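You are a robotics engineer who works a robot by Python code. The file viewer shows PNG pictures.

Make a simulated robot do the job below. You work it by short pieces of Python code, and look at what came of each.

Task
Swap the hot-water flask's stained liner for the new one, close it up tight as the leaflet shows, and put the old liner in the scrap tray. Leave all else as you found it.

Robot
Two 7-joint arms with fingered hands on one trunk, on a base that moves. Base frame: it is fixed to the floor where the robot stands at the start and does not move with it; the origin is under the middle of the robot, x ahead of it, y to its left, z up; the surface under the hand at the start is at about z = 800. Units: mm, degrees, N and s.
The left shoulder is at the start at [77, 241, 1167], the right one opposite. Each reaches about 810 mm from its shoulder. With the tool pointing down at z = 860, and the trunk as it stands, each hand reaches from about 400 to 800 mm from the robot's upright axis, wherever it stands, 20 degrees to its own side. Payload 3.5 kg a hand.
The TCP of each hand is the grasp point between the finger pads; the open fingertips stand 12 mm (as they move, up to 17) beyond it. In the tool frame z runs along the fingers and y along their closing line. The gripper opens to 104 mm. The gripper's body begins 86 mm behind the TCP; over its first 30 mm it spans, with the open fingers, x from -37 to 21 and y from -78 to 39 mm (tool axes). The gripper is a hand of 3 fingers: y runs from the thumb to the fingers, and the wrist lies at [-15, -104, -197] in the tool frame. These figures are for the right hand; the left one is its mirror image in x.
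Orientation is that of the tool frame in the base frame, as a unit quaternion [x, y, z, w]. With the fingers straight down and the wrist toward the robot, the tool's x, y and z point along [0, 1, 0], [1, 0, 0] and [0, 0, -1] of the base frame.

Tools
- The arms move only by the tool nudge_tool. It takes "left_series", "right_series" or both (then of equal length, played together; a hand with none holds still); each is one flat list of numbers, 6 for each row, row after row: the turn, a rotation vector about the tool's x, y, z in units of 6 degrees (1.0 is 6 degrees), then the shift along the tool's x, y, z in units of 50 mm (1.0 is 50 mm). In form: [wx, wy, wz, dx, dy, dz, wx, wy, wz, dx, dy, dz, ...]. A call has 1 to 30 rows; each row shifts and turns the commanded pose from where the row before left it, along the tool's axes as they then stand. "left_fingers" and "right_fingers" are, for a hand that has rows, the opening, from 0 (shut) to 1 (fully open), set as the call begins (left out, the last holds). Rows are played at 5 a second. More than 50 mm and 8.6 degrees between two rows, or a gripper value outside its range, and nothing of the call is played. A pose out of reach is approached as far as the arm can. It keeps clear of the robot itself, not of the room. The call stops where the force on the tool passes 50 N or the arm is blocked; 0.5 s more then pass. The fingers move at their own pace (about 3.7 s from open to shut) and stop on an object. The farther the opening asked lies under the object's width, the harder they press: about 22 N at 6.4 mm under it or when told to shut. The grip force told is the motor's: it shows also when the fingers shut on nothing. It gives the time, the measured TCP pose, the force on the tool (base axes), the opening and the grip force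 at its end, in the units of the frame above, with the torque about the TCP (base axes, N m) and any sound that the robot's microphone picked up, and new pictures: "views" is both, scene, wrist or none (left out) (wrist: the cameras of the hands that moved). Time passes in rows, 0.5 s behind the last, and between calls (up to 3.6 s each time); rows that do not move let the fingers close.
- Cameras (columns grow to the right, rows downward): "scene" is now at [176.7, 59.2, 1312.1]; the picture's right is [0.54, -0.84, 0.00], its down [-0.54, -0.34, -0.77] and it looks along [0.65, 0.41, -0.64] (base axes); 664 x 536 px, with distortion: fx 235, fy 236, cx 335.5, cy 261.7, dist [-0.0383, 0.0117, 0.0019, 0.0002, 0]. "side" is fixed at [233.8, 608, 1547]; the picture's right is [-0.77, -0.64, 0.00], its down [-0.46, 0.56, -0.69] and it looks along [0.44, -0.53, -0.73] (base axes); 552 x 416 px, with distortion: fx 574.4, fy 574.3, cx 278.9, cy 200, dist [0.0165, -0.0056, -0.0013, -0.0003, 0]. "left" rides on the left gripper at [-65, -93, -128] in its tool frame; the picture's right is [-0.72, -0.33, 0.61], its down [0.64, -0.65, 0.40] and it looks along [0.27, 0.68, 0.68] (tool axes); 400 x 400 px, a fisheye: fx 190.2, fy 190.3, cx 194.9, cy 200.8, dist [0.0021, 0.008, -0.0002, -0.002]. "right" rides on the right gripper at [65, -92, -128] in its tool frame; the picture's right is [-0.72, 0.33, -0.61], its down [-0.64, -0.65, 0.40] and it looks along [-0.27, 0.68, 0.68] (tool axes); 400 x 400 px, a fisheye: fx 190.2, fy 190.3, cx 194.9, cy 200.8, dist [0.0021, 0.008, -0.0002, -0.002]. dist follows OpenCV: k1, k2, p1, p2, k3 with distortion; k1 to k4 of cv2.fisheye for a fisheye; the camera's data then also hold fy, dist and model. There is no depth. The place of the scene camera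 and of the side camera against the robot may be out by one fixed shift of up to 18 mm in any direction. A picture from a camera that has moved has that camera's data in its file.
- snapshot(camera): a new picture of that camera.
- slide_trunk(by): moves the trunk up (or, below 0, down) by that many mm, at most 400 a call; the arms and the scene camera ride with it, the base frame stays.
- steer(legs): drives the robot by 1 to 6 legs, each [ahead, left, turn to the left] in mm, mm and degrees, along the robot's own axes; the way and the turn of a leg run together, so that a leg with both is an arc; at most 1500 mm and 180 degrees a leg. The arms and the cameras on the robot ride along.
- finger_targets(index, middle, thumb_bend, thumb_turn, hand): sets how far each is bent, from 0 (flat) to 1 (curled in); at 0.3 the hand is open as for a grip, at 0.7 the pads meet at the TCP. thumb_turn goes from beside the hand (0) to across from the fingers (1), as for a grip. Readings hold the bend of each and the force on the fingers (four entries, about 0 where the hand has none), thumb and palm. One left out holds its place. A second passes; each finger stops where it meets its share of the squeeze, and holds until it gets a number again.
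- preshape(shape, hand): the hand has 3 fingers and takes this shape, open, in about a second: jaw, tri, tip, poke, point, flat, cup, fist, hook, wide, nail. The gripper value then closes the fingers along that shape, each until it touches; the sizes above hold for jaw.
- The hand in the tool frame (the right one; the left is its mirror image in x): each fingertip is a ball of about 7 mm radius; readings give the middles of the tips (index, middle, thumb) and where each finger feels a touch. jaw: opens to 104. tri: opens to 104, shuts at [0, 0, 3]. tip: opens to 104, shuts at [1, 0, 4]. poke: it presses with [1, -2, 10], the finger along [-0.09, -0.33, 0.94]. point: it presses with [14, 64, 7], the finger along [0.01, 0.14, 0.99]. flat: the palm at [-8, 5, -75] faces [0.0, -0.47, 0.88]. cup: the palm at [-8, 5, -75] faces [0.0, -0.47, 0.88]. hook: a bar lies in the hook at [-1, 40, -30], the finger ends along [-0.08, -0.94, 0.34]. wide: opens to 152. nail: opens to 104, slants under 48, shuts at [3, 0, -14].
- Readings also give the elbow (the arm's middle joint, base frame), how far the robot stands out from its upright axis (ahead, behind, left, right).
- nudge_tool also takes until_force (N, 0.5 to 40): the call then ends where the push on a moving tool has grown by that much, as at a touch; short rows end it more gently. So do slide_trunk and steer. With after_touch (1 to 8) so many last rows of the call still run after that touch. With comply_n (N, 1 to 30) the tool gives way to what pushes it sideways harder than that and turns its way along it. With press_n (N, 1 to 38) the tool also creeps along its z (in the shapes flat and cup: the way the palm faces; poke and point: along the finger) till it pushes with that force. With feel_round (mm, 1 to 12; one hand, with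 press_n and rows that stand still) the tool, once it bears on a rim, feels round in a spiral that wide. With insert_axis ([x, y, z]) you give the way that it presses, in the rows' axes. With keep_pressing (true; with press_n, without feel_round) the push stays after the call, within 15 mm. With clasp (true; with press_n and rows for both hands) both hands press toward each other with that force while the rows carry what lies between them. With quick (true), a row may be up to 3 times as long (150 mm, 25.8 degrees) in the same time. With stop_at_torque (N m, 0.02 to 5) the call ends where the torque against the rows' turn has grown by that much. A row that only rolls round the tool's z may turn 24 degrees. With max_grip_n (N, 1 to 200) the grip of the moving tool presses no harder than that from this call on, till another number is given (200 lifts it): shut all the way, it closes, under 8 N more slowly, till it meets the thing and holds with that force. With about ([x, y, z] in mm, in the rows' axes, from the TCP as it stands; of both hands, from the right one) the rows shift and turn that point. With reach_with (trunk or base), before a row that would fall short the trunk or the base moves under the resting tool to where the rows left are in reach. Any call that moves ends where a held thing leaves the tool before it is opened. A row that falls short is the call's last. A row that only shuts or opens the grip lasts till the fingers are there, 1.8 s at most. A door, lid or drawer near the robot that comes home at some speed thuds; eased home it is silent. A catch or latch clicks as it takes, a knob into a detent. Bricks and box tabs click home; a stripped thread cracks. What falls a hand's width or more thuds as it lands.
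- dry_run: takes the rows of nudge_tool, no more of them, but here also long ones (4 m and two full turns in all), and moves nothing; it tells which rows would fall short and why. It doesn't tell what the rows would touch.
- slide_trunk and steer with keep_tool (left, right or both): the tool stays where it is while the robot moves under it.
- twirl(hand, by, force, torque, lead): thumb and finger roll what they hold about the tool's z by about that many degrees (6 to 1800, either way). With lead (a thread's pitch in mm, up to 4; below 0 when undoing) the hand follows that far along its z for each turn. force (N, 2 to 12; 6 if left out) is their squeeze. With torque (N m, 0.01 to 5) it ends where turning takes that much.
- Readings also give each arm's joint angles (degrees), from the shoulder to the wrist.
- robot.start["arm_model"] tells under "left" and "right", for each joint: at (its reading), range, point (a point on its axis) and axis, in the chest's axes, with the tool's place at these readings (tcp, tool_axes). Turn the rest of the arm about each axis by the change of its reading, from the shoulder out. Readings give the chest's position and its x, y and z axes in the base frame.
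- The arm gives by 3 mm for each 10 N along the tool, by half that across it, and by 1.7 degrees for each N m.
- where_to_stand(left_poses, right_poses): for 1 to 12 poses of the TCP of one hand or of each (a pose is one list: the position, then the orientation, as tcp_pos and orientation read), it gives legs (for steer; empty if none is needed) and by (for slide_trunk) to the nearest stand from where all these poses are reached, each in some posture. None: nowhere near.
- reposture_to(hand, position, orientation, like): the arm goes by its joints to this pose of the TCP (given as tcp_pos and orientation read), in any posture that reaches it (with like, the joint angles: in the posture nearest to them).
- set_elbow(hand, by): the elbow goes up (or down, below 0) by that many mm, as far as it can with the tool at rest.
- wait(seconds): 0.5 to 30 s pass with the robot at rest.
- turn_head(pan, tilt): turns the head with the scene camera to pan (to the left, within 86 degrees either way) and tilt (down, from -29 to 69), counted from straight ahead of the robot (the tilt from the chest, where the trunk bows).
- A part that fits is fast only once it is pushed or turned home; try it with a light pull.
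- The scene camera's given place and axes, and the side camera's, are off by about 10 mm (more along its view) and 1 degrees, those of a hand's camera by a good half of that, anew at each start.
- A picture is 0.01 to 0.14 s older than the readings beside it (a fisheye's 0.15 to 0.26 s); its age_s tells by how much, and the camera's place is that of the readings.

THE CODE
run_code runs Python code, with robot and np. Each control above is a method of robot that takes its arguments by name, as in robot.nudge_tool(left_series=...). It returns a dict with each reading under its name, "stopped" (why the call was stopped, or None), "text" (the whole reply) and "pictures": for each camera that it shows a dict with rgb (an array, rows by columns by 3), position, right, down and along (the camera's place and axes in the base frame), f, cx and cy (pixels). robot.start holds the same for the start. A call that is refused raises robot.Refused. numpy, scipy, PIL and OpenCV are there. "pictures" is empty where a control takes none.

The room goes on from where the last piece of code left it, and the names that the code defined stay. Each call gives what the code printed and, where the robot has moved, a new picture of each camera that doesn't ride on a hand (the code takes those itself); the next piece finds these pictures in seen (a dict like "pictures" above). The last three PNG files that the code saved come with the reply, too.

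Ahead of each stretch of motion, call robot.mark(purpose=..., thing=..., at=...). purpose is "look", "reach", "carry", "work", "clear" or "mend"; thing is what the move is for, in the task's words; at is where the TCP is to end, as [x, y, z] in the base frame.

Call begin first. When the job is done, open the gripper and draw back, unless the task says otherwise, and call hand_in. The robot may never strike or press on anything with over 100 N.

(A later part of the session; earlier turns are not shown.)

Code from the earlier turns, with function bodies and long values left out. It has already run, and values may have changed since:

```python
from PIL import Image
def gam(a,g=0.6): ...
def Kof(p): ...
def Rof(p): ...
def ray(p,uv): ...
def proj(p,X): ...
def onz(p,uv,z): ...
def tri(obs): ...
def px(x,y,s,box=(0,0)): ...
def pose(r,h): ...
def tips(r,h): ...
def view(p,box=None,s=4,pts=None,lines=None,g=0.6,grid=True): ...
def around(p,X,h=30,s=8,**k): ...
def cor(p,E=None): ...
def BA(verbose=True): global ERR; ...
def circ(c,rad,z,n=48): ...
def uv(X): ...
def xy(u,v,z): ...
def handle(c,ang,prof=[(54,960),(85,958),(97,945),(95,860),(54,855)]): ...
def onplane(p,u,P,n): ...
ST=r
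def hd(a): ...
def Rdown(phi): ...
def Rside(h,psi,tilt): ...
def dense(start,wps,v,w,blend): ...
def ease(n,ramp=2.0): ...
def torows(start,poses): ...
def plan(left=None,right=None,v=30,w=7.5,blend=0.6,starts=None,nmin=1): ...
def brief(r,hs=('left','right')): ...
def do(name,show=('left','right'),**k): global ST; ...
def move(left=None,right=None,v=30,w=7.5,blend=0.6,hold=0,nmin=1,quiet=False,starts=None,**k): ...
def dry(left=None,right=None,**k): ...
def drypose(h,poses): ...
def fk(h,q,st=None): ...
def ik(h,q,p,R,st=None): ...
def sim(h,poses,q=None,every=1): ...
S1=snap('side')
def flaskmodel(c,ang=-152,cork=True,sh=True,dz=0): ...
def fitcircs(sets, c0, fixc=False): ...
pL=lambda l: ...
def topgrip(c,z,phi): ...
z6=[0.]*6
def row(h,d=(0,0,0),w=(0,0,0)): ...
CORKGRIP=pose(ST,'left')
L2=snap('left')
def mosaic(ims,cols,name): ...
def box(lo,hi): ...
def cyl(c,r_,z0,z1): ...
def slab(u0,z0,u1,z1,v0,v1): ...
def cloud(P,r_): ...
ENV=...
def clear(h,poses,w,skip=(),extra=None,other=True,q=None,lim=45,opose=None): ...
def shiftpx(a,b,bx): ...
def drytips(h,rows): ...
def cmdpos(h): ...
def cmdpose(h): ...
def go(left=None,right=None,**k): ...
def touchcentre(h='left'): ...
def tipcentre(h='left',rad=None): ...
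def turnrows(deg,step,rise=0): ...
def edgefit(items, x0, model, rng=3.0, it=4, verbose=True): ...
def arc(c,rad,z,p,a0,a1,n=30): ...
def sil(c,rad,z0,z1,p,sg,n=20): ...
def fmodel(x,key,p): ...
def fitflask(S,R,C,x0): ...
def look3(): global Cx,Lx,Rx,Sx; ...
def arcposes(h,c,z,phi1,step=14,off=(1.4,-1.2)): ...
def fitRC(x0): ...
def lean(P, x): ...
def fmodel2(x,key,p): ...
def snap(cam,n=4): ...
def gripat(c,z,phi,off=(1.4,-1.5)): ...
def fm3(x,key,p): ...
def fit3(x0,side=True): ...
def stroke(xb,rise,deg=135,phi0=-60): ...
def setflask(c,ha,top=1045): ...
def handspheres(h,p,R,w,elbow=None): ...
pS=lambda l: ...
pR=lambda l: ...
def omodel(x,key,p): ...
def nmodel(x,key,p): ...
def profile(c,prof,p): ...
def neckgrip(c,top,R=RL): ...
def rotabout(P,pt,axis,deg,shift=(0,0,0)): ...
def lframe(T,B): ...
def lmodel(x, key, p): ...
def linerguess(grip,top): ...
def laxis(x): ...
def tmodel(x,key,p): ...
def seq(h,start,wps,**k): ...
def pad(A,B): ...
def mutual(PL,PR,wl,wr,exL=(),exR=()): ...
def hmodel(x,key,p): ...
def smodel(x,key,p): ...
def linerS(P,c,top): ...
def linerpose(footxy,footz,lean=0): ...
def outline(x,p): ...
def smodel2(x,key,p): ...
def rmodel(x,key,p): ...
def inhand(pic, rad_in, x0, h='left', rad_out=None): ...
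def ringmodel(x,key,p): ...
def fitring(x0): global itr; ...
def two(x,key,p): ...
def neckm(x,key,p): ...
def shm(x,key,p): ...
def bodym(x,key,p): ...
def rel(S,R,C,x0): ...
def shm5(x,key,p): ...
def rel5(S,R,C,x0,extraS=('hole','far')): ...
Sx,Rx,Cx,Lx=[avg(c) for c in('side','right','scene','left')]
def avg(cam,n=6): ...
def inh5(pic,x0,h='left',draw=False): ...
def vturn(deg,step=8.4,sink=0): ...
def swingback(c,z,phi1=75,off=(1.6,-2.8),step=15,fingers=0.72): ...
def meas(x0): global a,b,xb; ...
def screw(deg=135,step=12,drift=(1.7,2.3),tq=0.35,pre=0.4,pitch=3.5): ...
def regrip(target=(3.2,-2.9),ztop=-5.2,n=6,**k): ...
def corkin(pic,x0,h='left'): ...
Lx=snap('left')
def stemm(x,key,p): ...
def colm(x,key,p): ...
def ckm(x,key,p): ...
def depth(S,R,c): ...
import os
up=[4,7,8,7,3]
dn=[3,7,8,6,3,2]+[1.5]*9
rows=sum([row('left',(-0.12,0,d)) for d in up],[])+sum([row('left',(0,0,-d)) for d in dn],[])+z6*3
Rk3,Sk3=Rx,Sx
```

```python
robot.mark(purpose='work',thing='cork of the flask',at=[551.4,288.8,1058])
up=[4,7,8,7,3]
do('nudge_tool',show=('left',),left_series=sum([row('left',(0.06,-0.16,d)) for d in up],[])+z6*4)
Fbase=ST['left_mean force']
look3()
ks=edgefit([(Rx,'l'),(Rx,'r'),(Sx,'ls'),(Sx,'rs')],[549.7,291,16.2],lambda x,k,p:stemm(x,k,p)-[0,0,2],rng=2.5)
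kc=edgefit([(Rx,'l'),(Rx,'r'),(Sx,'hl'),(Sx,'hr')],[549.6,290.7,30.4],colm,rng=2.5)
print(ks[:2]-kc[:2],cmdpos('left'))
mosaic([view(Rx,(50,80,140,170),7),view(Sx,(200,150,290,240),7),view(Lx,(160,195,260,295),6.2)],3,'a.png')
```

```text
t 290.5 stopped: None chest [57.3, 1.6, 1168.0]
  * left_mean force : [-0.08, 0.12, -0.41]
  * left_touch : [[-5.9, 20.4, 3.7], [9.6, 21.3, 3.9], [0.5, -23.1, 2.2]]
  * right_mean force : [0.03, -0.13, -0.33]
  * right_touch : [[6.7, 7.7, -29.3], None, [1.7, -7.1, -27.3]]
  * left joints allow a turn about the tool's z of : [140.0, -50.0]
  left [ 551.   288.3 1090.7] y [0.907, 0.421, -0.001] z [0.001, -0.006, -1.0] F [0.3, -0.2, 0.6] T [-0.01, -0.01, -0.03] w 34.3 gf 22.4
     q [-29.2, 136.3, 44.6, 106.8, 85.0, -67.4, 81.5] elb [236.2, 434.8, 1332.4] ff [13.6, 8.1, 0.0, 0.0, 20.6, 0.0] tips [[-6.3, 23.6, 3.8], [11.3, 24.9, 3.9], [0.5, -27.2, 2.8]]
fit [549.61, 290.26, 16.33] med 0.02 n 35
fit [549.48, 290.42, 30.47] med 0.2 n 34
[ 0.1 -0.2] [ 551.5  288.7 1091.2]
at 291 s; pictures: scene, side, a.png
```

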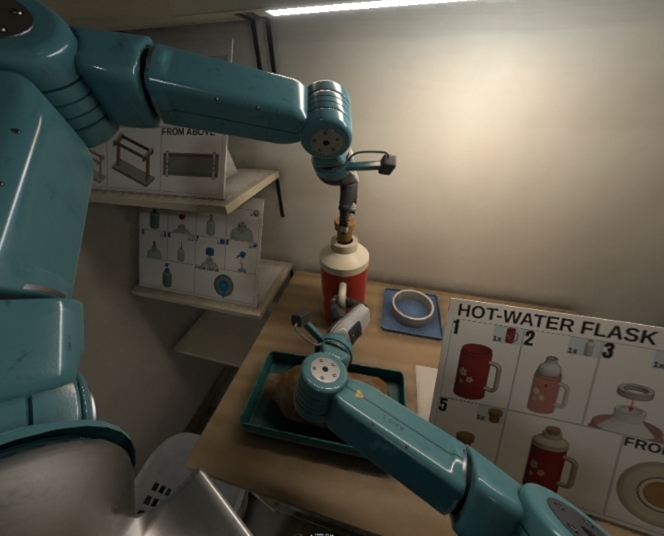

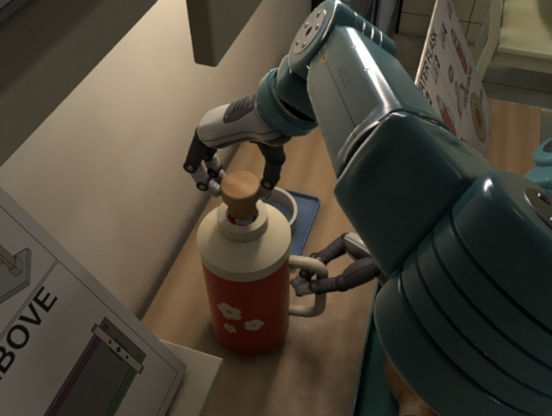

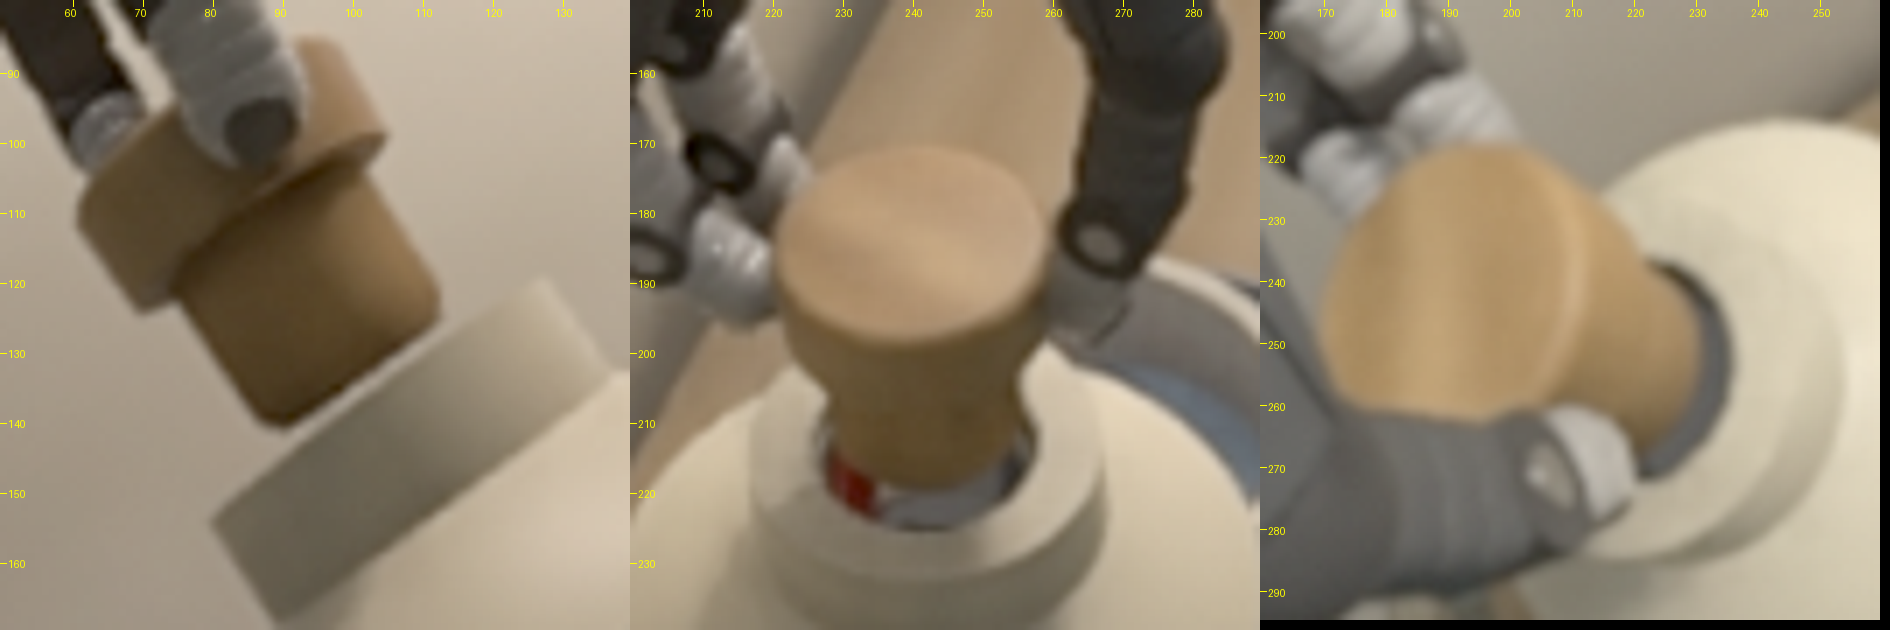

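```python
dn=[3,7,8,7,4,2.5,1.5,1.2]
do('nudge_tool',show=('left',),left_series=sum([row('left',(0,0,-d)) for d in dn],[]))
print([l for l in ST['text'].split('\n') if not l.startswith(('left_','right_'))][8:])
p0,R0=cmdpose('left'); top=np.array([549.8,290.5,1084.])-R0@np.array([1.2,0,0])
P1=[(p0+[0,0,1.0],R0),(p0+[0,0,1.8],R0),(p0+[0,0,2.0],R0),(p0+[0,0,2.5],R0)]
PP=P1+seq('left',P1[-1],[(top,R0)],v=10)
do('nudge_tool',show=('left',),left_series=torows((p0,R0),PP),left_fingers=0.52)
look3(); Rk4,Sk4=Rx,Sx; x3,i3=depth(Sx,Rx,(549.7,291)); print(cmdpos('left'))
mosaic([view(Rx,(65,90,155,180),7),view(Sx,(200,165,290,255),7),view(Lx,(160,195,260,295),6.2)],3,'a.png')
```

```text
t 292.4 stopped: None chest [56.4, -1.0, 1168.4]
  * left_touch : [[-5.9, 19.9, 3.8], [8.6, 20.6, 3.9], [0.0, -22.2, 2.7]]
  * right_touch : [[7.2, 7.9, -29.7], None, [0.6, -7.2, -26.0]]
  * left joints allow a turn about the tool's z of : [140.0, -60.0]
  left [ 551.5  288.2 1058.7] y [0.908, 0.419, 0.003] z [0.005, -0.003, -1.0] F [-2.2, 0.4, 5.7] T [-0.01, -0.03, 0.06] w 34.3 gf 21.9
     q [-32.4, 135.4, 43.6, 109.2, 80.1, -65.4, 85.6] elb [244.6, 439.6, 1321.5] ff [14.0, 7.9, 0.0, 0.0, 21.8, 0.0] tips [[-6.3, 23.6, 3.8], [11.3, 24.9, 3.9], [0.5, -27.2, 2.8]]
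[]
t 295.7 stopped: None chest [56.9, -0.8, 1168.2]
  * right_touch : [[6.8, 7.6, -29.5], None, [1.2, -7.1, -26.9]]
  * left joints allow a turn about the tool's z of : [140.0, -60.0]
  left [ 548.2  288.9 1083.9] y [0.907, 0.421, 0.0] z [0.002, -0.004, -1.0] F [0.4, 0.4, -0.1] T [-0.01, -0.01, 0.0] w 55.2 gf 0.0
     q [-29.7, 135.4, 44.6, 107.8, 83.8, -67.3, 82.1] elb [237.3, 437.1, 1332.0] ff [0.0, 0.0, 0.1, 0.0, 0.1, 0.1] tips [[-5.8, 34.6, 4.6], [11.3, 33.7, 4.6], [0.4, -36.0, 3.1]]
fit [549.3, 290.33, -0.78, 549.71, 290.88, 17.35] med 0.2 n 174
[ 550.2  289.4 1084.8]
at 296 s; pictures: scene, side, a.png
```

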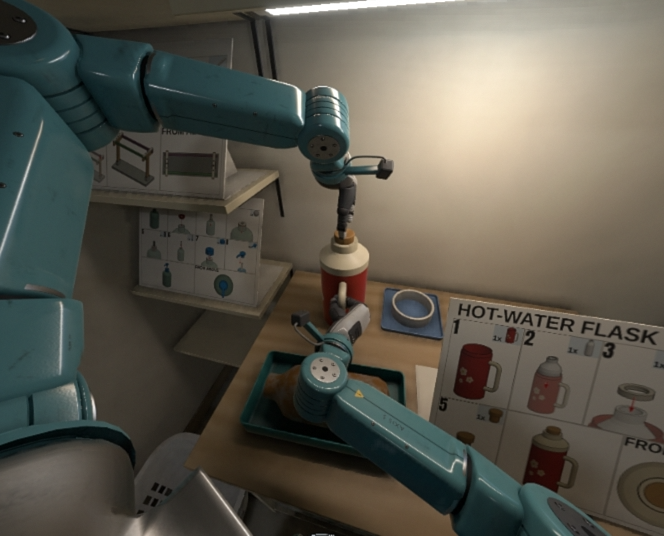

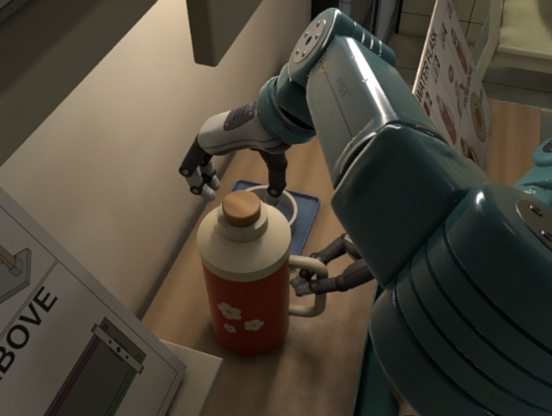

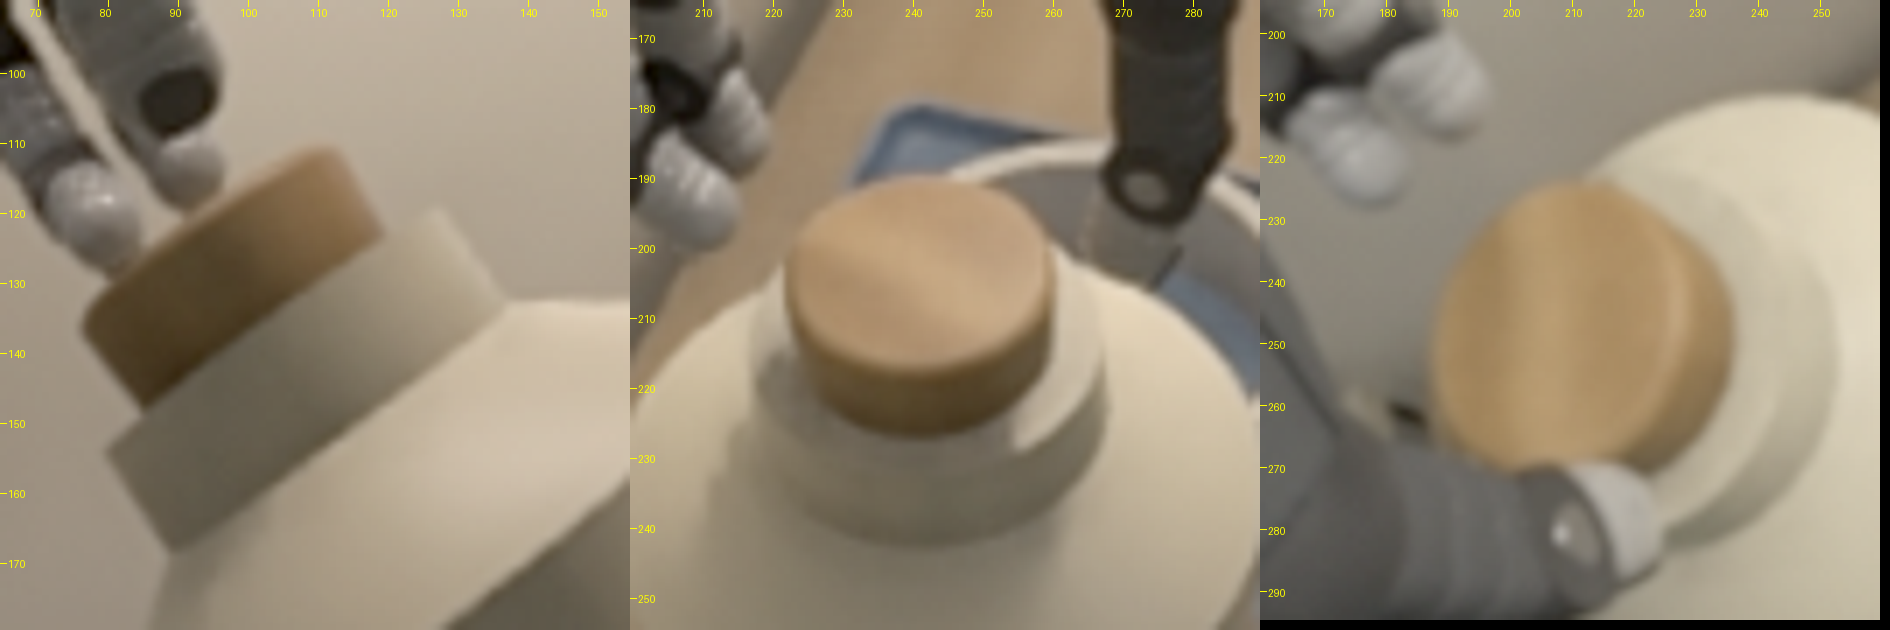

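```python
robot.mark(purpose='work',thing='cork of the flask',at=[550.2,289.4,1074])
rows=row('left',(0,0,-0.6))*7+row('left',(0,0,-2.0))*10+z6*2
do('nudge_tool',left_series=rows,left_fingers=0,until_force=28)
print([l for l in ST['text'].split('\n') if not l.startswith(('left_','right_'))][8:])
look3(); Rk5,Sk5=Rx,Sx; x3,i3=depth(Sx,Rx,(549.7,291)); print(cmdpos('left'),shiftpx(Rk4,Rx,(72,131,86,145))[0].round(2).tolist(),shiftpx(Rk4,Rx,(75,150,95,172))[0].round(2).tolist())
mosaic([view(Rx,(65,90,155,180),7),view(Sx,(200,165,290,255),7),view(Lx,(160,195,260,295),6.2)],3,'a.png')
```

```text
t 302.0 stopped: stopped in row 19 (left hand): the force on the tool changed by as much as was asked; the commanded pose now lies on the row's line, as far along as the tool got chest [56.8, -0.8, 1168.0]
  * left_mean force : [-2.06, 1.77, 27.84]
  * right_mean force : [3.13, 0.92, 0.15]
  * right_touch : [[7.1, 7.9, -30.8], None, [1.0, -7.3, -27.6]]
  * left joints allow a turn about the tool's z of : [140.0, -60.0]
  * stopped in row 19 (left hand) : the force on the tool changed by as much as was asked; the commanded pose now lies on the row's line, as far along as the tool got
  left [ 552.4  289.8 1076.3] y [0.909, 0.417, 0.02] z [0.025, -0.006, -1.0] F [0.4, 1.0, 3.9] T [-0.02, -0.02, 0.03] w 0.0 gf 21.8
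     q [-30.3, 135.3, 43.8, 108.5, 81.4, -65.6, 84.1] elb [239.8, 441.0, 1330.0] ff [0.0, 0.1, 0.0, 0.0, 0.0, 0.0] tips [[-6.4, 3.4, 4.6], [10.0, 2.1, 3.2], [1.7, -2.6, 2.0]]
  right [477.2 264.6 930.6] y [0.839, -0.544, -0.005] z [0.508, 0.787, -0.349] F [0.0, 0.2, 0.4] T [0.04, 0.0, 0.01] w 0.0 gf 9.9
     q [56.4, -18.7, -87.7, 77.3, -25.0, -77.0, 157.6] elb [279.3, -120.2, 978.8] ff [1.3, 0.0, 0.0, 0.0, 1.2, 0.1] tips [[5.9, 3.2, 4.7], [-11.4, 3.3, 2.0], [-0.1, -4.5, 3.1]]
["stopped in row 19 (left hand): the force on the tool changed by as much as was asked; the commanded pose now lies on the row's line, as far along as the tool got"]
fit [549.23, 289.74, -1.08, 550.16, 290.38, 17.83] med 0.23 n 170
[ 553.   289.2 1075.2] [0.28999999165534973, -1.409999966621399] [0.10000000149011612, -1.1799999475479126]
at 302 s; pictures: scene, side, a.png
```

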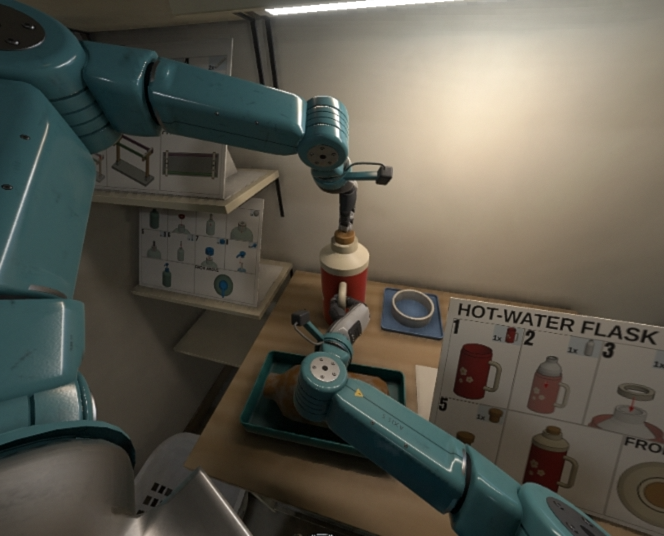

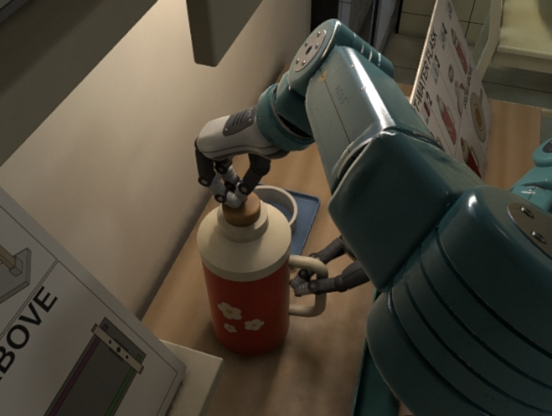

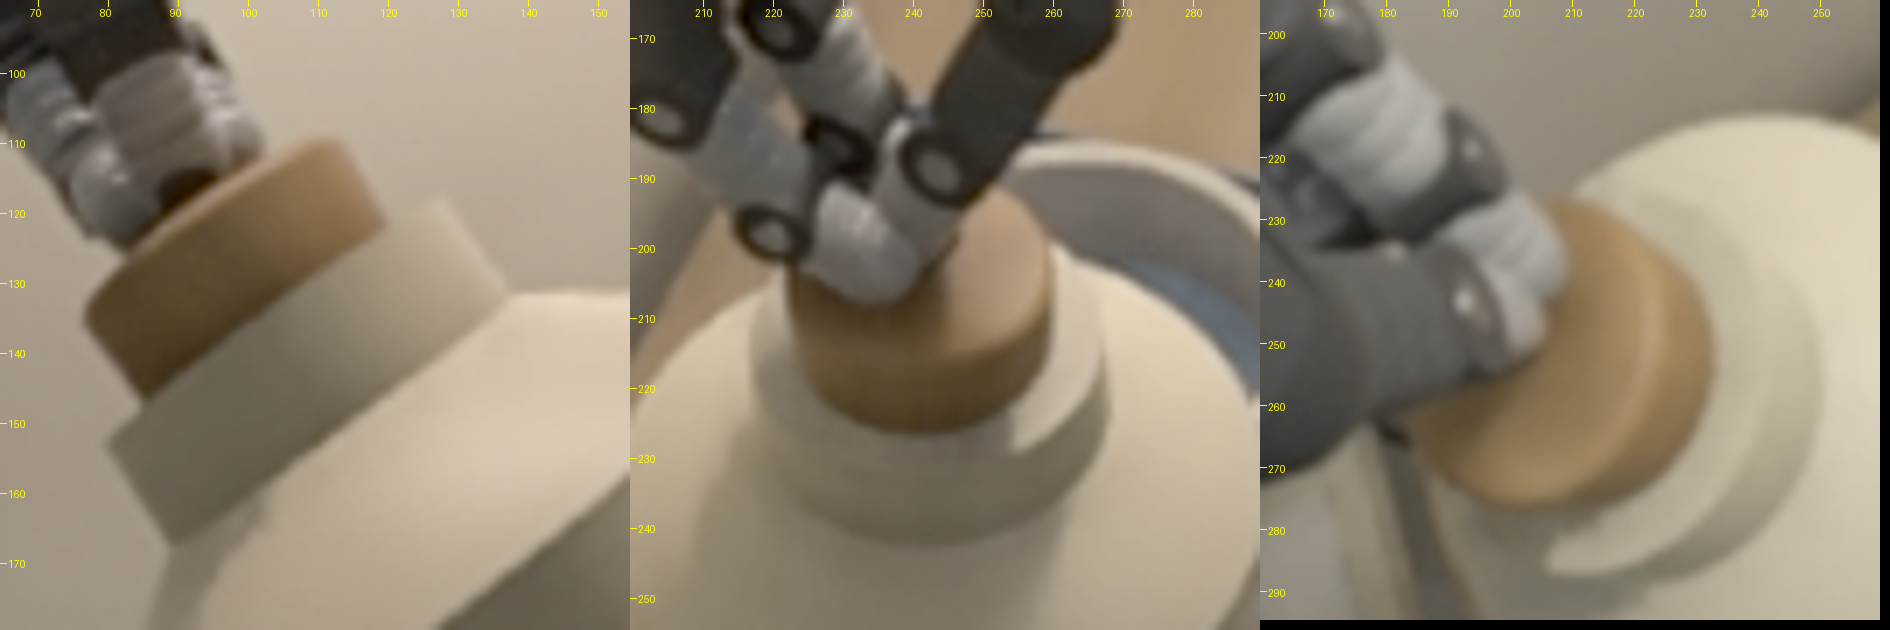

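```python
fs=sorted(os.listdir('pics')); print(len(fs),fs[:60],fs[-6:])
print(CORKGRIP[0], L2['st']['left_tcp_pos'], L2['st']['t'])
print(L2['st']['text'])
```

```text
2972 ['000_left.json', '000_left.png', '000_right.json', '000_right.png', '000_scene.json', '000_scene.png', '000_side.json', '000_side.png', '001_scene.json', '001_scene.png', '001_side.json', '001_side.png', '002_scene.json', '002_scene.png', '003_scene.json', '003_scene.png', '003_side.json', '003_side.png', '004_scene.json', '004_scene.png', '005_scene.json', '005_scene.png', '006_scene.json', '006_scene.png', '007_scene.json', '007_scene.png', '008_scene.json', '008_scene.png', '009_scene.json', '009_scene.png', '010_right.json', '010_right.png', '011_right.json', '011_right.png', '012_right.json', '012_right.png', '013_right.json', '013_right.png', '014_right.json', '014_right.png', '015_right.json', '015_right.png', '016_side.json', '016_side.png', '017_side.json', '017_side.png', '018_side.json', '018_side.png', '019_side.json', '019_side.png', '020_side.json', '020_side.png', '021_side.json', '021_side.png', '022_left.json', '022_left.png', '023_left.json', '023_left.png', '024_left.json', '024_left.png'] ['997_left.json', '997_left.png', '998_left.json', '998_left.png', '999_left.json', '999_left.png']
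[ 564.5  302.9 1061.9] [563.1, 303.6, 1074.3] 12.8
t: 12.8
left_tcp_pos: [563.1, 303.6, 1074.3]
left_orientation: [0.708, 0.707, 0.0, 0.0]
left_ft_force: [-0.5, 0.3, 0.0]
left_torque: [0.0, -0.03, -0.02]
left_grip_width: 37.0
left_finger_force: 15.5
left_shape: jaw
left_bend: [0.57, 0.57, 0.55, 1.0]
left_finger forces: [8.6, 6.2, 0.0, 0.1, 14.9, 0.0]
left_fingertips: [[-5.7, 23.4, 3.9], [10.6, 23.4, 3.5], [0.2, -29.3, 3.5]]
left_touch: [[-4.6, 19.9, 2.9], [8.9, 20.2, 2.7], [0.4, -24.4, 1.5]]
left_joint angles: [-23.8, 134.9, 30.4, 103.5, 96.3, -43.6, 48.1]
left_elbow: [217.7, 447.0, 1340.4]
right_tcp_pos: [477.7, 259.7, 930.4]
right_orientation: [0.723, 0.391, 0.5, -0.273]
right_ft_force: [0.4, 1.0, -0.2]
right_torque: [-0.03, 0.03, 0.01]
right_grip_width: 7.7
right_finger_force: 21.8
right_shape: jaw
right_bend: [0.7, 0.68, 0.65, 1.0]
right_finger forces: [13.0, 6.9, 0.0, 0.1, 18.9, 0.1]
right_fingertips: [[7.0, 6.9, 4.5], [-10.3, 11.1, 3.0], [0.5, -12.8, 1.4]]
right_touch: [[6.8, 5.9, -1.7], [-10.4, 6.0, 1.9], [0.2, -9.9, -0.1]]
right_joint angles: [57.0, -17.5, -88.7, 78.7, -24.3, -77.7, 158.4]
right_elbow: [283.8, -124.6, 980.7]
left joints allow a turn about the tool's z of: [110.0, -80.0]
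trunk travel left (down, up): [-264.0, 490.0]
robot x, y, heading: [2.0, 0.6, 0.0]
stands out: [625.0, 240.0, 522.0, 306.0]
chest position: [57.4, 0.8, 1170.3]
chest axes: [[0.9874, 0.0, -0.1584], [0.0, 1.0, -0.0001], [0.1584, 0.0001, 0.9874]]
head pan, tilt: [34.9, 36.0]
at 302 s; pictures: none, as the robot has not moved
```

```python
print(robot.start['left_tcp_pos'],robot.start['right_tcp_pos'])
pl,Rl=cmdpose('left'); pr,Rr=cmdpose('right')
Fc=np.array([549.3,290.3]); ENV['flask']=cyl(Fc,56,804,1012); ENV['flasktop']=cyl(Fc,31,1000,1048); ENV['cone']=cyl(Fc,45,1000,1022); ENV['cork']=cyl(Fc,22.5,1040,1065)
ENV['handle']=cloud(handle(Fc,-150,[(54,968),(79,970),(92,965),(99,947),(99,860),(54,853)]),8)
bs=[1.5,5,10,17,26,37,49,60,68,72]
PR=[(pr-Rr[:,2]*b_,Rr) for b_ in bs]
PL=seq('left',(pl,Rl),[(pl+[0,0,26],Rdown(25)),(np.array([440,300,1108.]),Rdown(15))],v=19)
print(len(PL),[p.round(0).tolist() for p,_ in PL])
n=max(len(PL),len(PR)); PL+= [PL[-1]]*(n-len(PL)); PR+=[PR[-1]]*(n-len(PR))
clear('left',PL,60); clear('right',PR[2:],29)
rl=torows((pl,Rl),PL); rr=torows((pr,Rr),PR)
print(robot.dry_run(left_series=rl,right_series=rr)['text'])
endR=(PR[-1][0]-Rr[:,2]*35+np.array([0,-25,25.]),Rr)
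PR2=seq('right',PR[-1],[endR],v=14); clear('right',PR2,110); print(endR[0]); drypose('right',PR+PR2)
```

```text
[383.1, 410.0, 1092.5] [509.4, 54.5, 1130.6]
10 [[553.0, 289.0, 1080.0], [552.0, 289.0, 1090.0], [543.0, 290.0, 1100.0], [527.0, 292.0, 1103.0], [509.0, 293.0, 1104.0], [492.0, 295.0, 1105.0], [474.0, 297.0, 1106.0], [456.0, 298.0, 1107.0], [445.0, 300.0, 1108.0], [440.0, 300.0, 1108.0]]
left 10 poses; thumbtip/cork 7@0, tip/cork 13@0, thumbtip/flasktop 20@0, tip/flasktop 22@0, thumb/cork 34@0, finger/cork 40@0 | q [-12. 117.  43. 130.  86. -76.  74.] elbow uv [ 326.  407. 1302.]
right 8 poses; tip/flask 4@0, tip/handle 5@3, thumbtip/handle 6@3, thumb/handle 13@0, finger/handle 17@0, knuckle/handle 24@0, finger/flask 24@0, palm/handle 28@0, thumbtip/flask 30@0, ring/oldlying 33@0, palm/oldlying 44@2, wrist/oldlying 45@0, knuckle/flask 45@0 | q [ 55.  -9. -88. 100. -25. -88. 152.] elbow uv [ 206. -263.  962.]
every row is in reach
left fingertips at the last pose, as now bent (base frame): [[445.0, 295.0, 1104.0], [439.0, 310.0, 1105.0], [438.0, 301.0, 1106.0]]
right fingertips at the last pose, as now bent (base frame): [[447.0, 211.0, 959.0], [443.0, 205.0, 944.0], [440.0, 213.0, 954.0]]
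right 7 poses; knuckle/leaflet 20@6, palm/leaflet 35@6 | q [ 57.  -1. -86. 117. -23. -97. 147.] elbow uv [ 201. -302.  962.]
[423.9 155.3 992.7]
right hand would fall short: row 16, 17 (row 16: the arm would meet the robot's body; short by 5.0 mm and 0.0 degrees; the last pose is in reach with the trunk moved by 50.0 mm; with reach_with the robot looks for a place from which the rows are in reach)
right fingertips at the last pose, as now bent (base frame): [[431.0, 159.0, 997.0], [426.0, 152.0, 981.0], [423.0, 160.0, 991.0]]
at 302 s; pictures: scene, side
```

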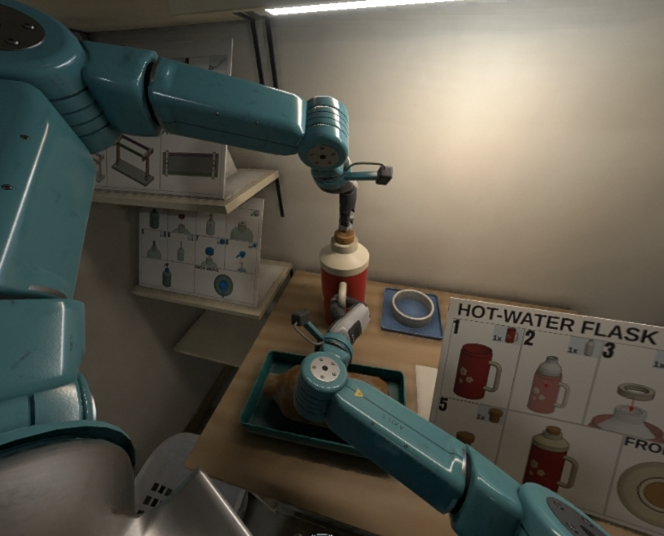

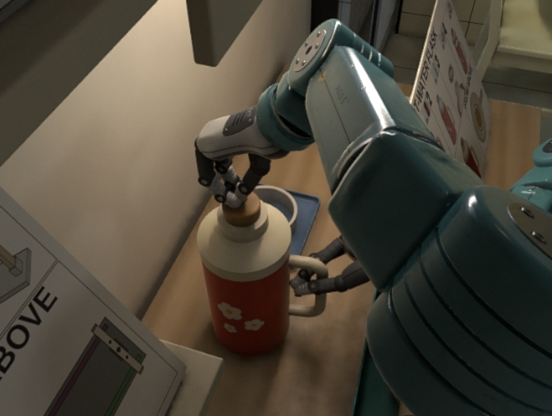

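```python
import json
idx=sorted({(int(f.split('_')[0]),f.split('_')[1].split('.')[0]) for f in fs})
print(open('pics/010_right.json').read())
last=None
for i,c in idx:
    if i>150: break
    j=json.load(open(f'pics/{i:03d}_{c}.json'))
    key=(c,str(j.get('position')),j.get('t'))
    if key!=last: print(i,key)
    last=key
```

```text
{"position": [417.6, 118.6, 1259.7], "right": [0.3265, -0.7184, 0.6142], "down": [-0.653, -0.6413, -0.4029], "along": [0.6834, -0.2696, -0.6785], "f": 190.2, "cx": 194.9, "cy": 200.8, "fy": 190.3, "dist": [0.0021, 0.008, -0.0002, -0.002], "model": "fisheye", "age_s": 0.234}
0 ('left', '[291.5, 344.4, 1220.6]', None)
0 ('right', '[417.6, 118.6, 1259.7]', None)
0 ('scene', '[176.7, 59.2, 1312.1]', None)
0 ('side', '[233.8, 608.0, 1547.0]', None)
1 ('scene', '[176.7, 59.2, 1312.1]', None)
1 ('side', '[233.8, 608.0, 1547.0]', None)
2 ('scene', '[191.7, -0.0, 1308.1]', None)
3 ('side', '[233.8, 608.0, 1547.0]', None)
4 ('scene', '[191.7, -0.0, 1308.1]', None)
10 ('right', '[417.6, 118.6, 1259.7]', None)
16 ('side', '[233.8, 608.0, 1547.0]', None)
22 ('left', '[291.5, 344.4, 1220.6]', None)
28 ('scene', '[186.5, 71.8, 1374.9]', None)
35 ('side', '[233.8, 608.0, 1547.0]', None)
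37 ('scene', '[186.5, 71.8, 1374.9]', None)
37 ('side', '[233.8, 608.0, 1547.0]', None)
40 ('scene', '[186.5, 71.8, 1374.9]', None)
40 ('side', '[233.8, 608.0, 1547.0]', None)
42 ('scene', '[177.2, 65.4, 1319.7]', None)
44 ('left', '[472.7, 239.3, 1229.2]', None)
48 ('right', '[321.9, 188.4, 1057.7]', None)
52 ('scene', '[177.0, 65.5, 1320.0]', None)
56 ('side', '[233.8, 608.0, 1547.0]', None)
60 ('scene', '[177.0, 65.5, 1320.0]', None)
60 ('side', '[233.8, 608.0, 1547.0]', None)
62 ('left', '[474.3, 236.4, 1191.3]', None)
66 ('right', '[347.2, 226.0, 1036.9]', None)
70 ('scene', '[177.1, 65.4, 1319.7]', None)
70 ('side', '[233.8, 608.0, 1547.0]', None)
72 ('left', '[471.6, 237.6, 1190.8]', None)
76 ('right', '[349.1, 228.3, 1036.9]', None)
80 ('scene', '[177.4, 65.4, 1319.6]', None)
80 ('side', '[233.8, 608.0, 1547.0]', None)
82 ('left', '[472.5, 238.0, 1203.6]', None)
86 ('right', '[349.1, 228.6, 1036.7]', None)
90 ('scene', '[177.4, 65.5, 1319.6]', None)
90 ('side', '[233.8, 608.0, 1547.0]', None)
92 ('left', '[473.8, 238.2, 1233.1]', None)
96 ('right', '[349.1, 228.6, 1036.7]', None)
100 ('side', '[233.8, 608.0, 1547.0]', None)
104 ('scene', '[177.4, 65.5, 1319.6]', None)
104 ('side', '[233.8, 608.0, 1547.0]', None)
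106 ('scene', '[177.4, 65.5, 1319.6]', None)
106 ('side', '[233.8, 608.0, 1547.0]', None)
109 ('left', '[449.2, 318.3, 971.2]', None)
113 ('scene', '[177.2, 65.4, 1319.7]', None)
113 ('side', '[233.8, 608.0, 1547.0]', None)
118 ('right', '[349.1, 227.7, 1037.3]', None)
122 ('scene', '[177.2, 65.4, 1319.7]', None)
128 ('side', '[233.8, 608.0, 1547.0]', None)
138 ('scene', '[177.2, 65.4, 1319.7]', None)
138 ('side', '[233.8, 608.0, 1547.0]', None)
140 ('scene', '[177.2, 65.4, 1319.7]', None)
140 ('side', '[233.8, 608.0, 1547.0]', None)
148 ('scene', '[177.2, 65.4, 1319.7]', None)
148 ('side', '[233.8, 608.0, 1547.0]', None)
at 302 s; pictures: none, as the robot has not moved
```

```python
def ld(i,c,n=4): return {'rgb':np.mean([np.array(Image.open(f'pics/{k:03d}_{c}.png').convert('RGB'),float) for k in range(i,i+n)],0).round().astype(np.uint8)}
Ra,Rb,Rc=ld(66,'right'),ld(76,'right'),ld(86,'right'); Sa,Sb=ld(71,'side',1) if os.path.exists('pics/071_side.png') else ld(70,'side',1),ld(80,'side',1)
La,Lb,Lc=ld(62,'left'),ld(72,'left'),ld(82,'left')
mosaic([view(p,(60,105,135,180),8) for p in(Ra,Rb,Rc)]+[view(p,(165,205,255,295),6.6) for p in(La,Lb,Lc)],3,'a.png')
mosaic([view(p,(185,175,260,250),8) for p in(S1,Sa,Sb)],3,'b.png')
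```

```text
at 302 s; pictures: a.png, b.png
```

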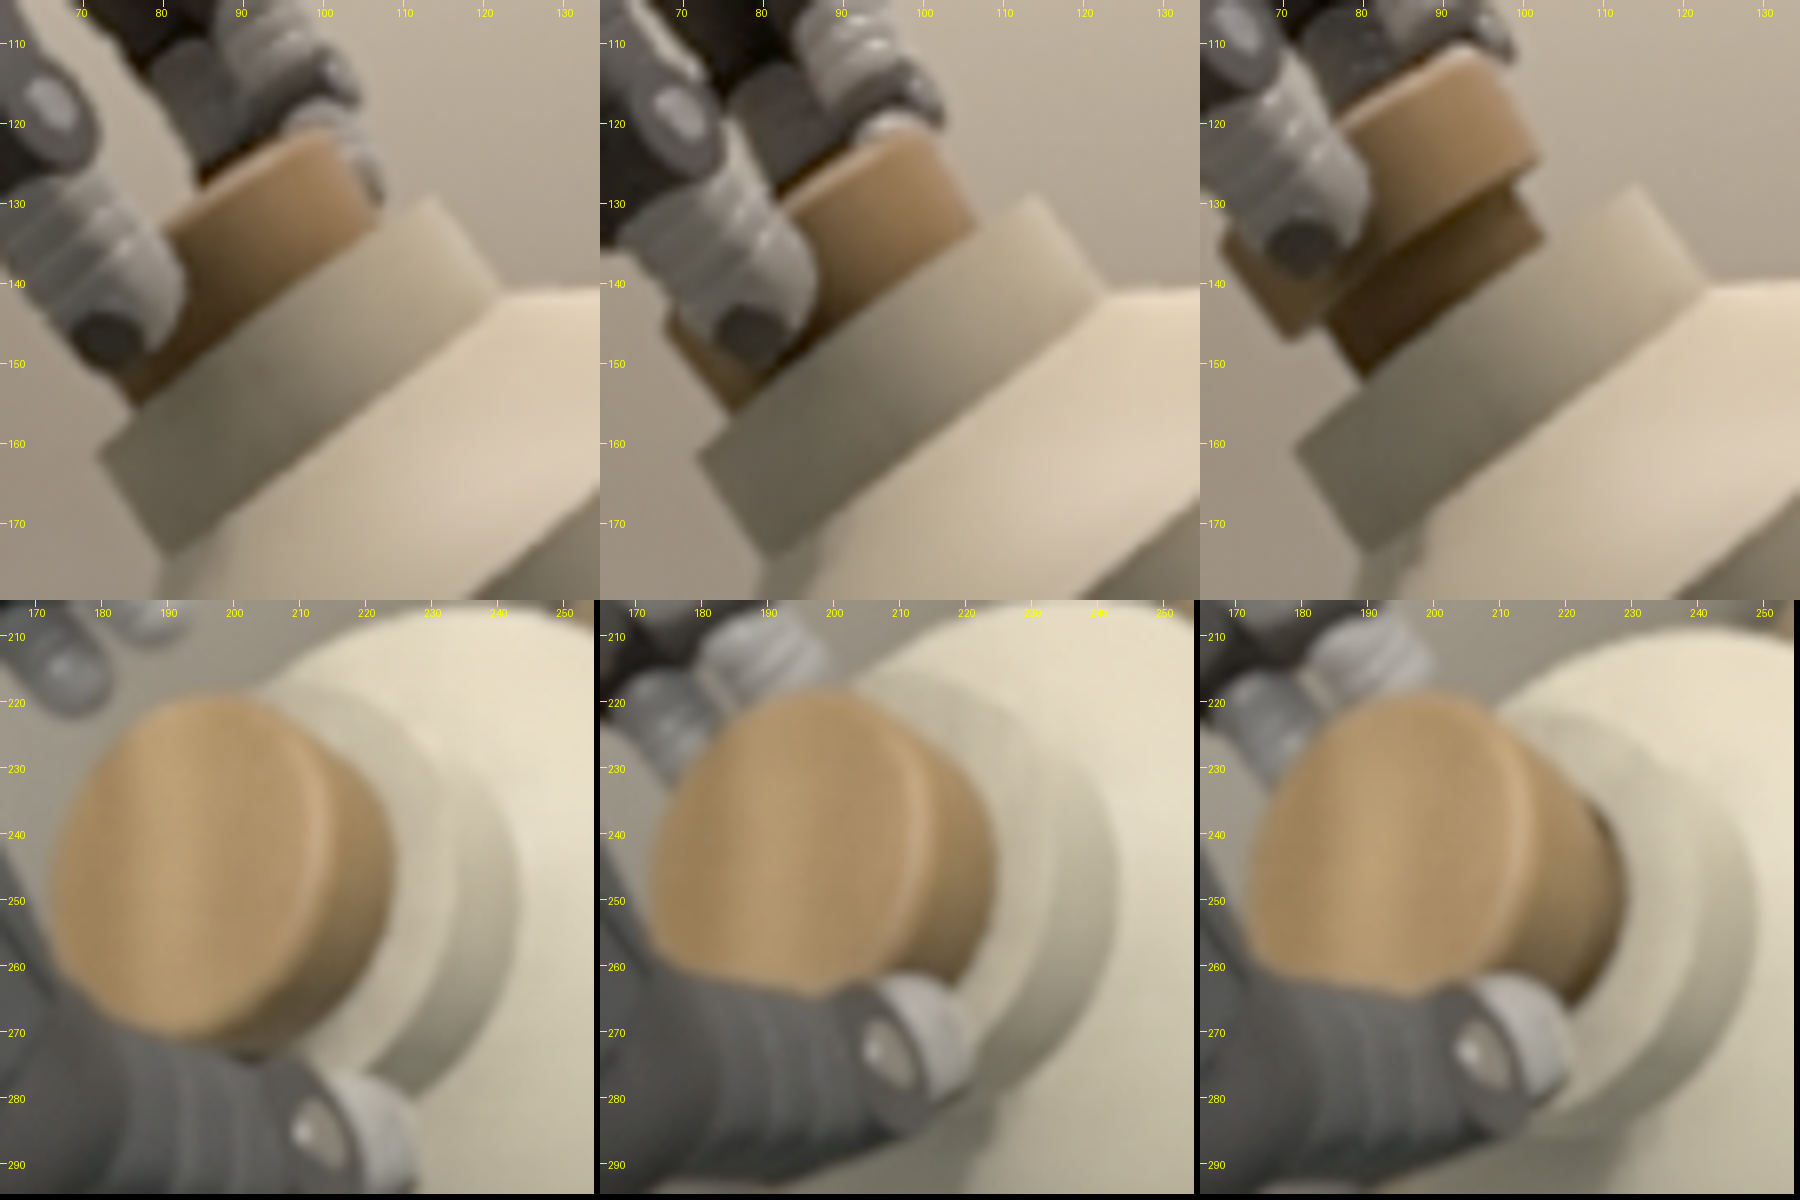

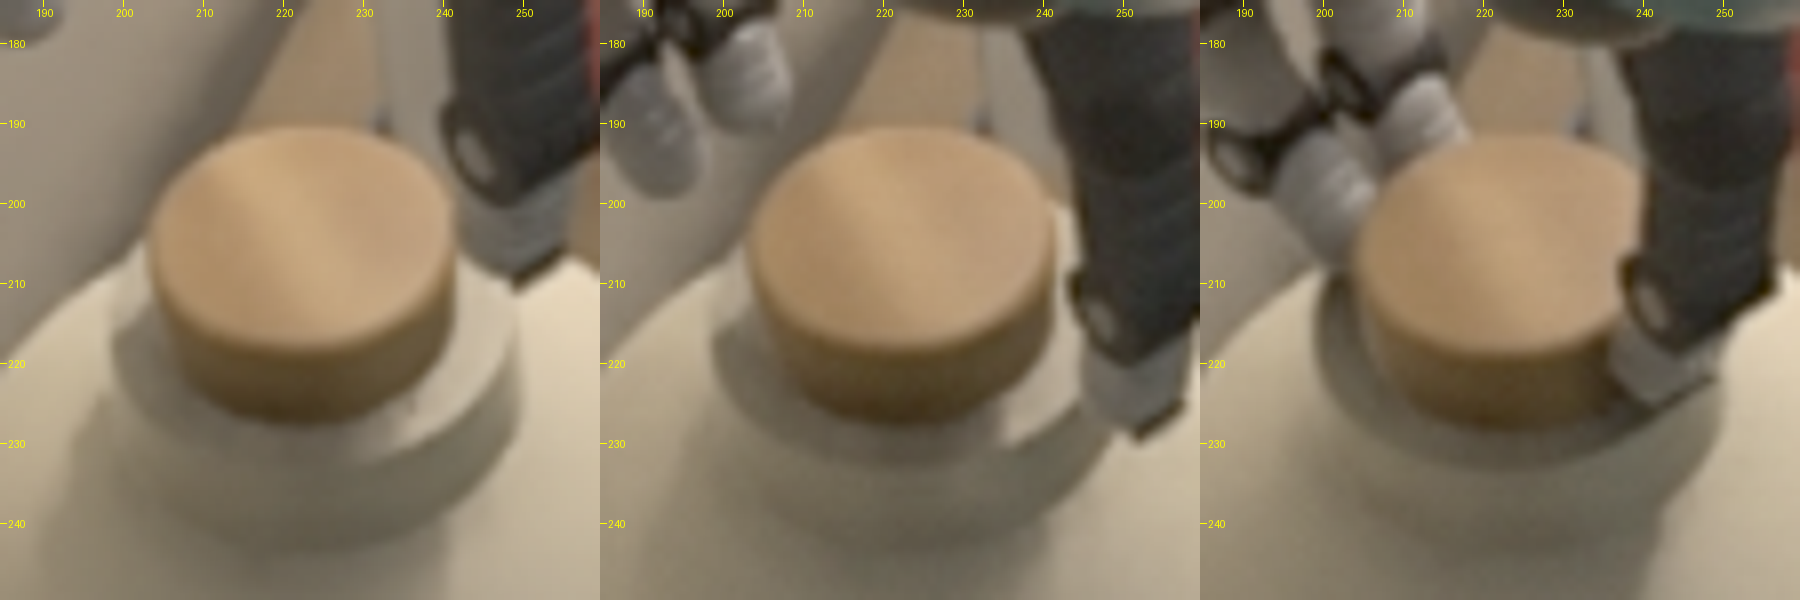

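```python
PL=seq('left',(pl,Rl),[(pl+[0,0,28],Rdown(25)),(np.array([415,345,1108.]),Rdown(10))],v=23)
PR=[(pr-Rr[:,2]*b_,Rr) for b_ in bs]
n=max(len(PL),len(PR)); PL+= [PL[-1]]*(n-len(PL)); PR+=[PR[-1]]*(n-len(PR))
print([p.round(0).tolist() for p,_ in PL]); clear('left',PL,60)
endR=(np.array([447,172,1045.]),Rr)
PR2=seq('right',PR[-1],[endR],v=16); clear('right',PR2,100,opose=(PL[-1][0],PL[-1][1],100)); drypose('right',PR+PR2)
rl=torows((pl,Rl),PL); rr=torows((pr,Rr),PR)
t_=robot.dry_run(left_series=rl,right_series=rr)['text']; print(t_)
if t_.startswith('every row'):
    robot.mark(purpose='clear',thing='hot-water flask',at=[415,345,1108])
    do('nudge_tool',left_series=rl,right_series=rr,left_fingers=1.0,right_fingers=0.19)
    look3(); a,b=rel5(Sx,Rx,Cx,[550,290.5,-0.5],extraS=())
    mosaic([view(Rx,(50,100,250,320),3),view(Sx,(175,170,375,380),3.1),view(Cx,(290,210,410,350),4.7)],3,'a.png')
```

```text
[[553.0, 289.0, 1081.0], [551.0, 290.0, 1093.0], [538.0, 295.0, 1103.0], [518.0, 303.0, 1104.0], [497.0, 312.0, 1105.0], [476.0, 320.0, 1106.0], [455.0, 329.0, 1107.0], [434.0, 337.0, 1107.0], [420.0, 343.0, 1108.0], [415.0, 345.0, 1108.0]]
left 10 poses; thumbtip/cork 8@0, tip/cork 14@0, thumbtip/flasktop 21@0, tip/flasktop 23@0, thumb/cork 35@0, finger/cork 40@0 | q [ -4. 102.  40. 132.  85. -82.  59.] elbow uv [ 305.  451. 1237.]
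right 9 poses; knuckle/leaflet 27@8, palm/leaflet 42@8 | q [ 62.  -6. -79. 114. -17. -98. 142.] elbow uv [ 226. -285.  989.]
every row is in reach
right fingertips at the last pose, as now bent (base frame): [[454.0, 175.0, 1049.0], [450.0, 169.0, 1034.0], [447.0, 177.0, 1044.0]]
every row is in reach
left fingertips at the last pose, as now bent (base frame): [[419.0, 339.0, 1104.0], [414.0, 355.0, 1105.0], [413.0, 346.0, 1106.0]]
right fingertips at the last pose, as now bent (base frame): [[447.0, 211.0, 959.0], [443.0, 205.0, 944.0], [440.0, 213.0, 954.0]]
t 304.4 stopped: None chest [58.1, -0.2, 1168.9]
  * left joints allow a turn about the tool's z of : [210.0, -130.0]
  * right joints allow a turn about the tool's z of : [40.0, -240.0]
  left [ 413.7  343.8 1107.2] y [0.985, 0.173, -0.003] z [-0.003, -0.003, -1.0] F [-0.2, 0.5, 0.0] T [0.01, -0.03, 0.02] w 101.4 gf 0.0
     q [-2.6, 102.0, 38.8, 132.0, 85.5, -81.8, 59.2] elb [115.5, 531.8, 1240.3] ff [0.0, 0.1, 0.0, 0.1, 0.1, 0.0] tips [[-5.9, 57.4, 3.4], [10.5, 58.8, 3.9], [0.4, -60.1, 0.8]]
  right [441.9 208.5 955.9] y [0.837, -0.548, -0.004] z [0.512, 0.784, -0.352] F [-0.3, -0.3, -1.3] T [-0.03, -0.02, 0.01] w 28.9 gf 0.1
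     q [55.0, -8.6, -88.0, 100.1, -25.3, -88.5, 152.1] elb [289.3, -168.3, 960.7] ff [0.0, 0.0, 0.1, 0.0, 0.0, 0.0] tips [[5.7, 22.0, 3.7], [-11.3, 20.8, 3.7], [-0.4, -22.8, 3.0]]
shoulder [548.57, 290.86, 0.57, 0.42, -1.34] shell [547.17, 291.54] diff [1.4, -0.67]
at 304 s; pictures: scene, side, a.png
```

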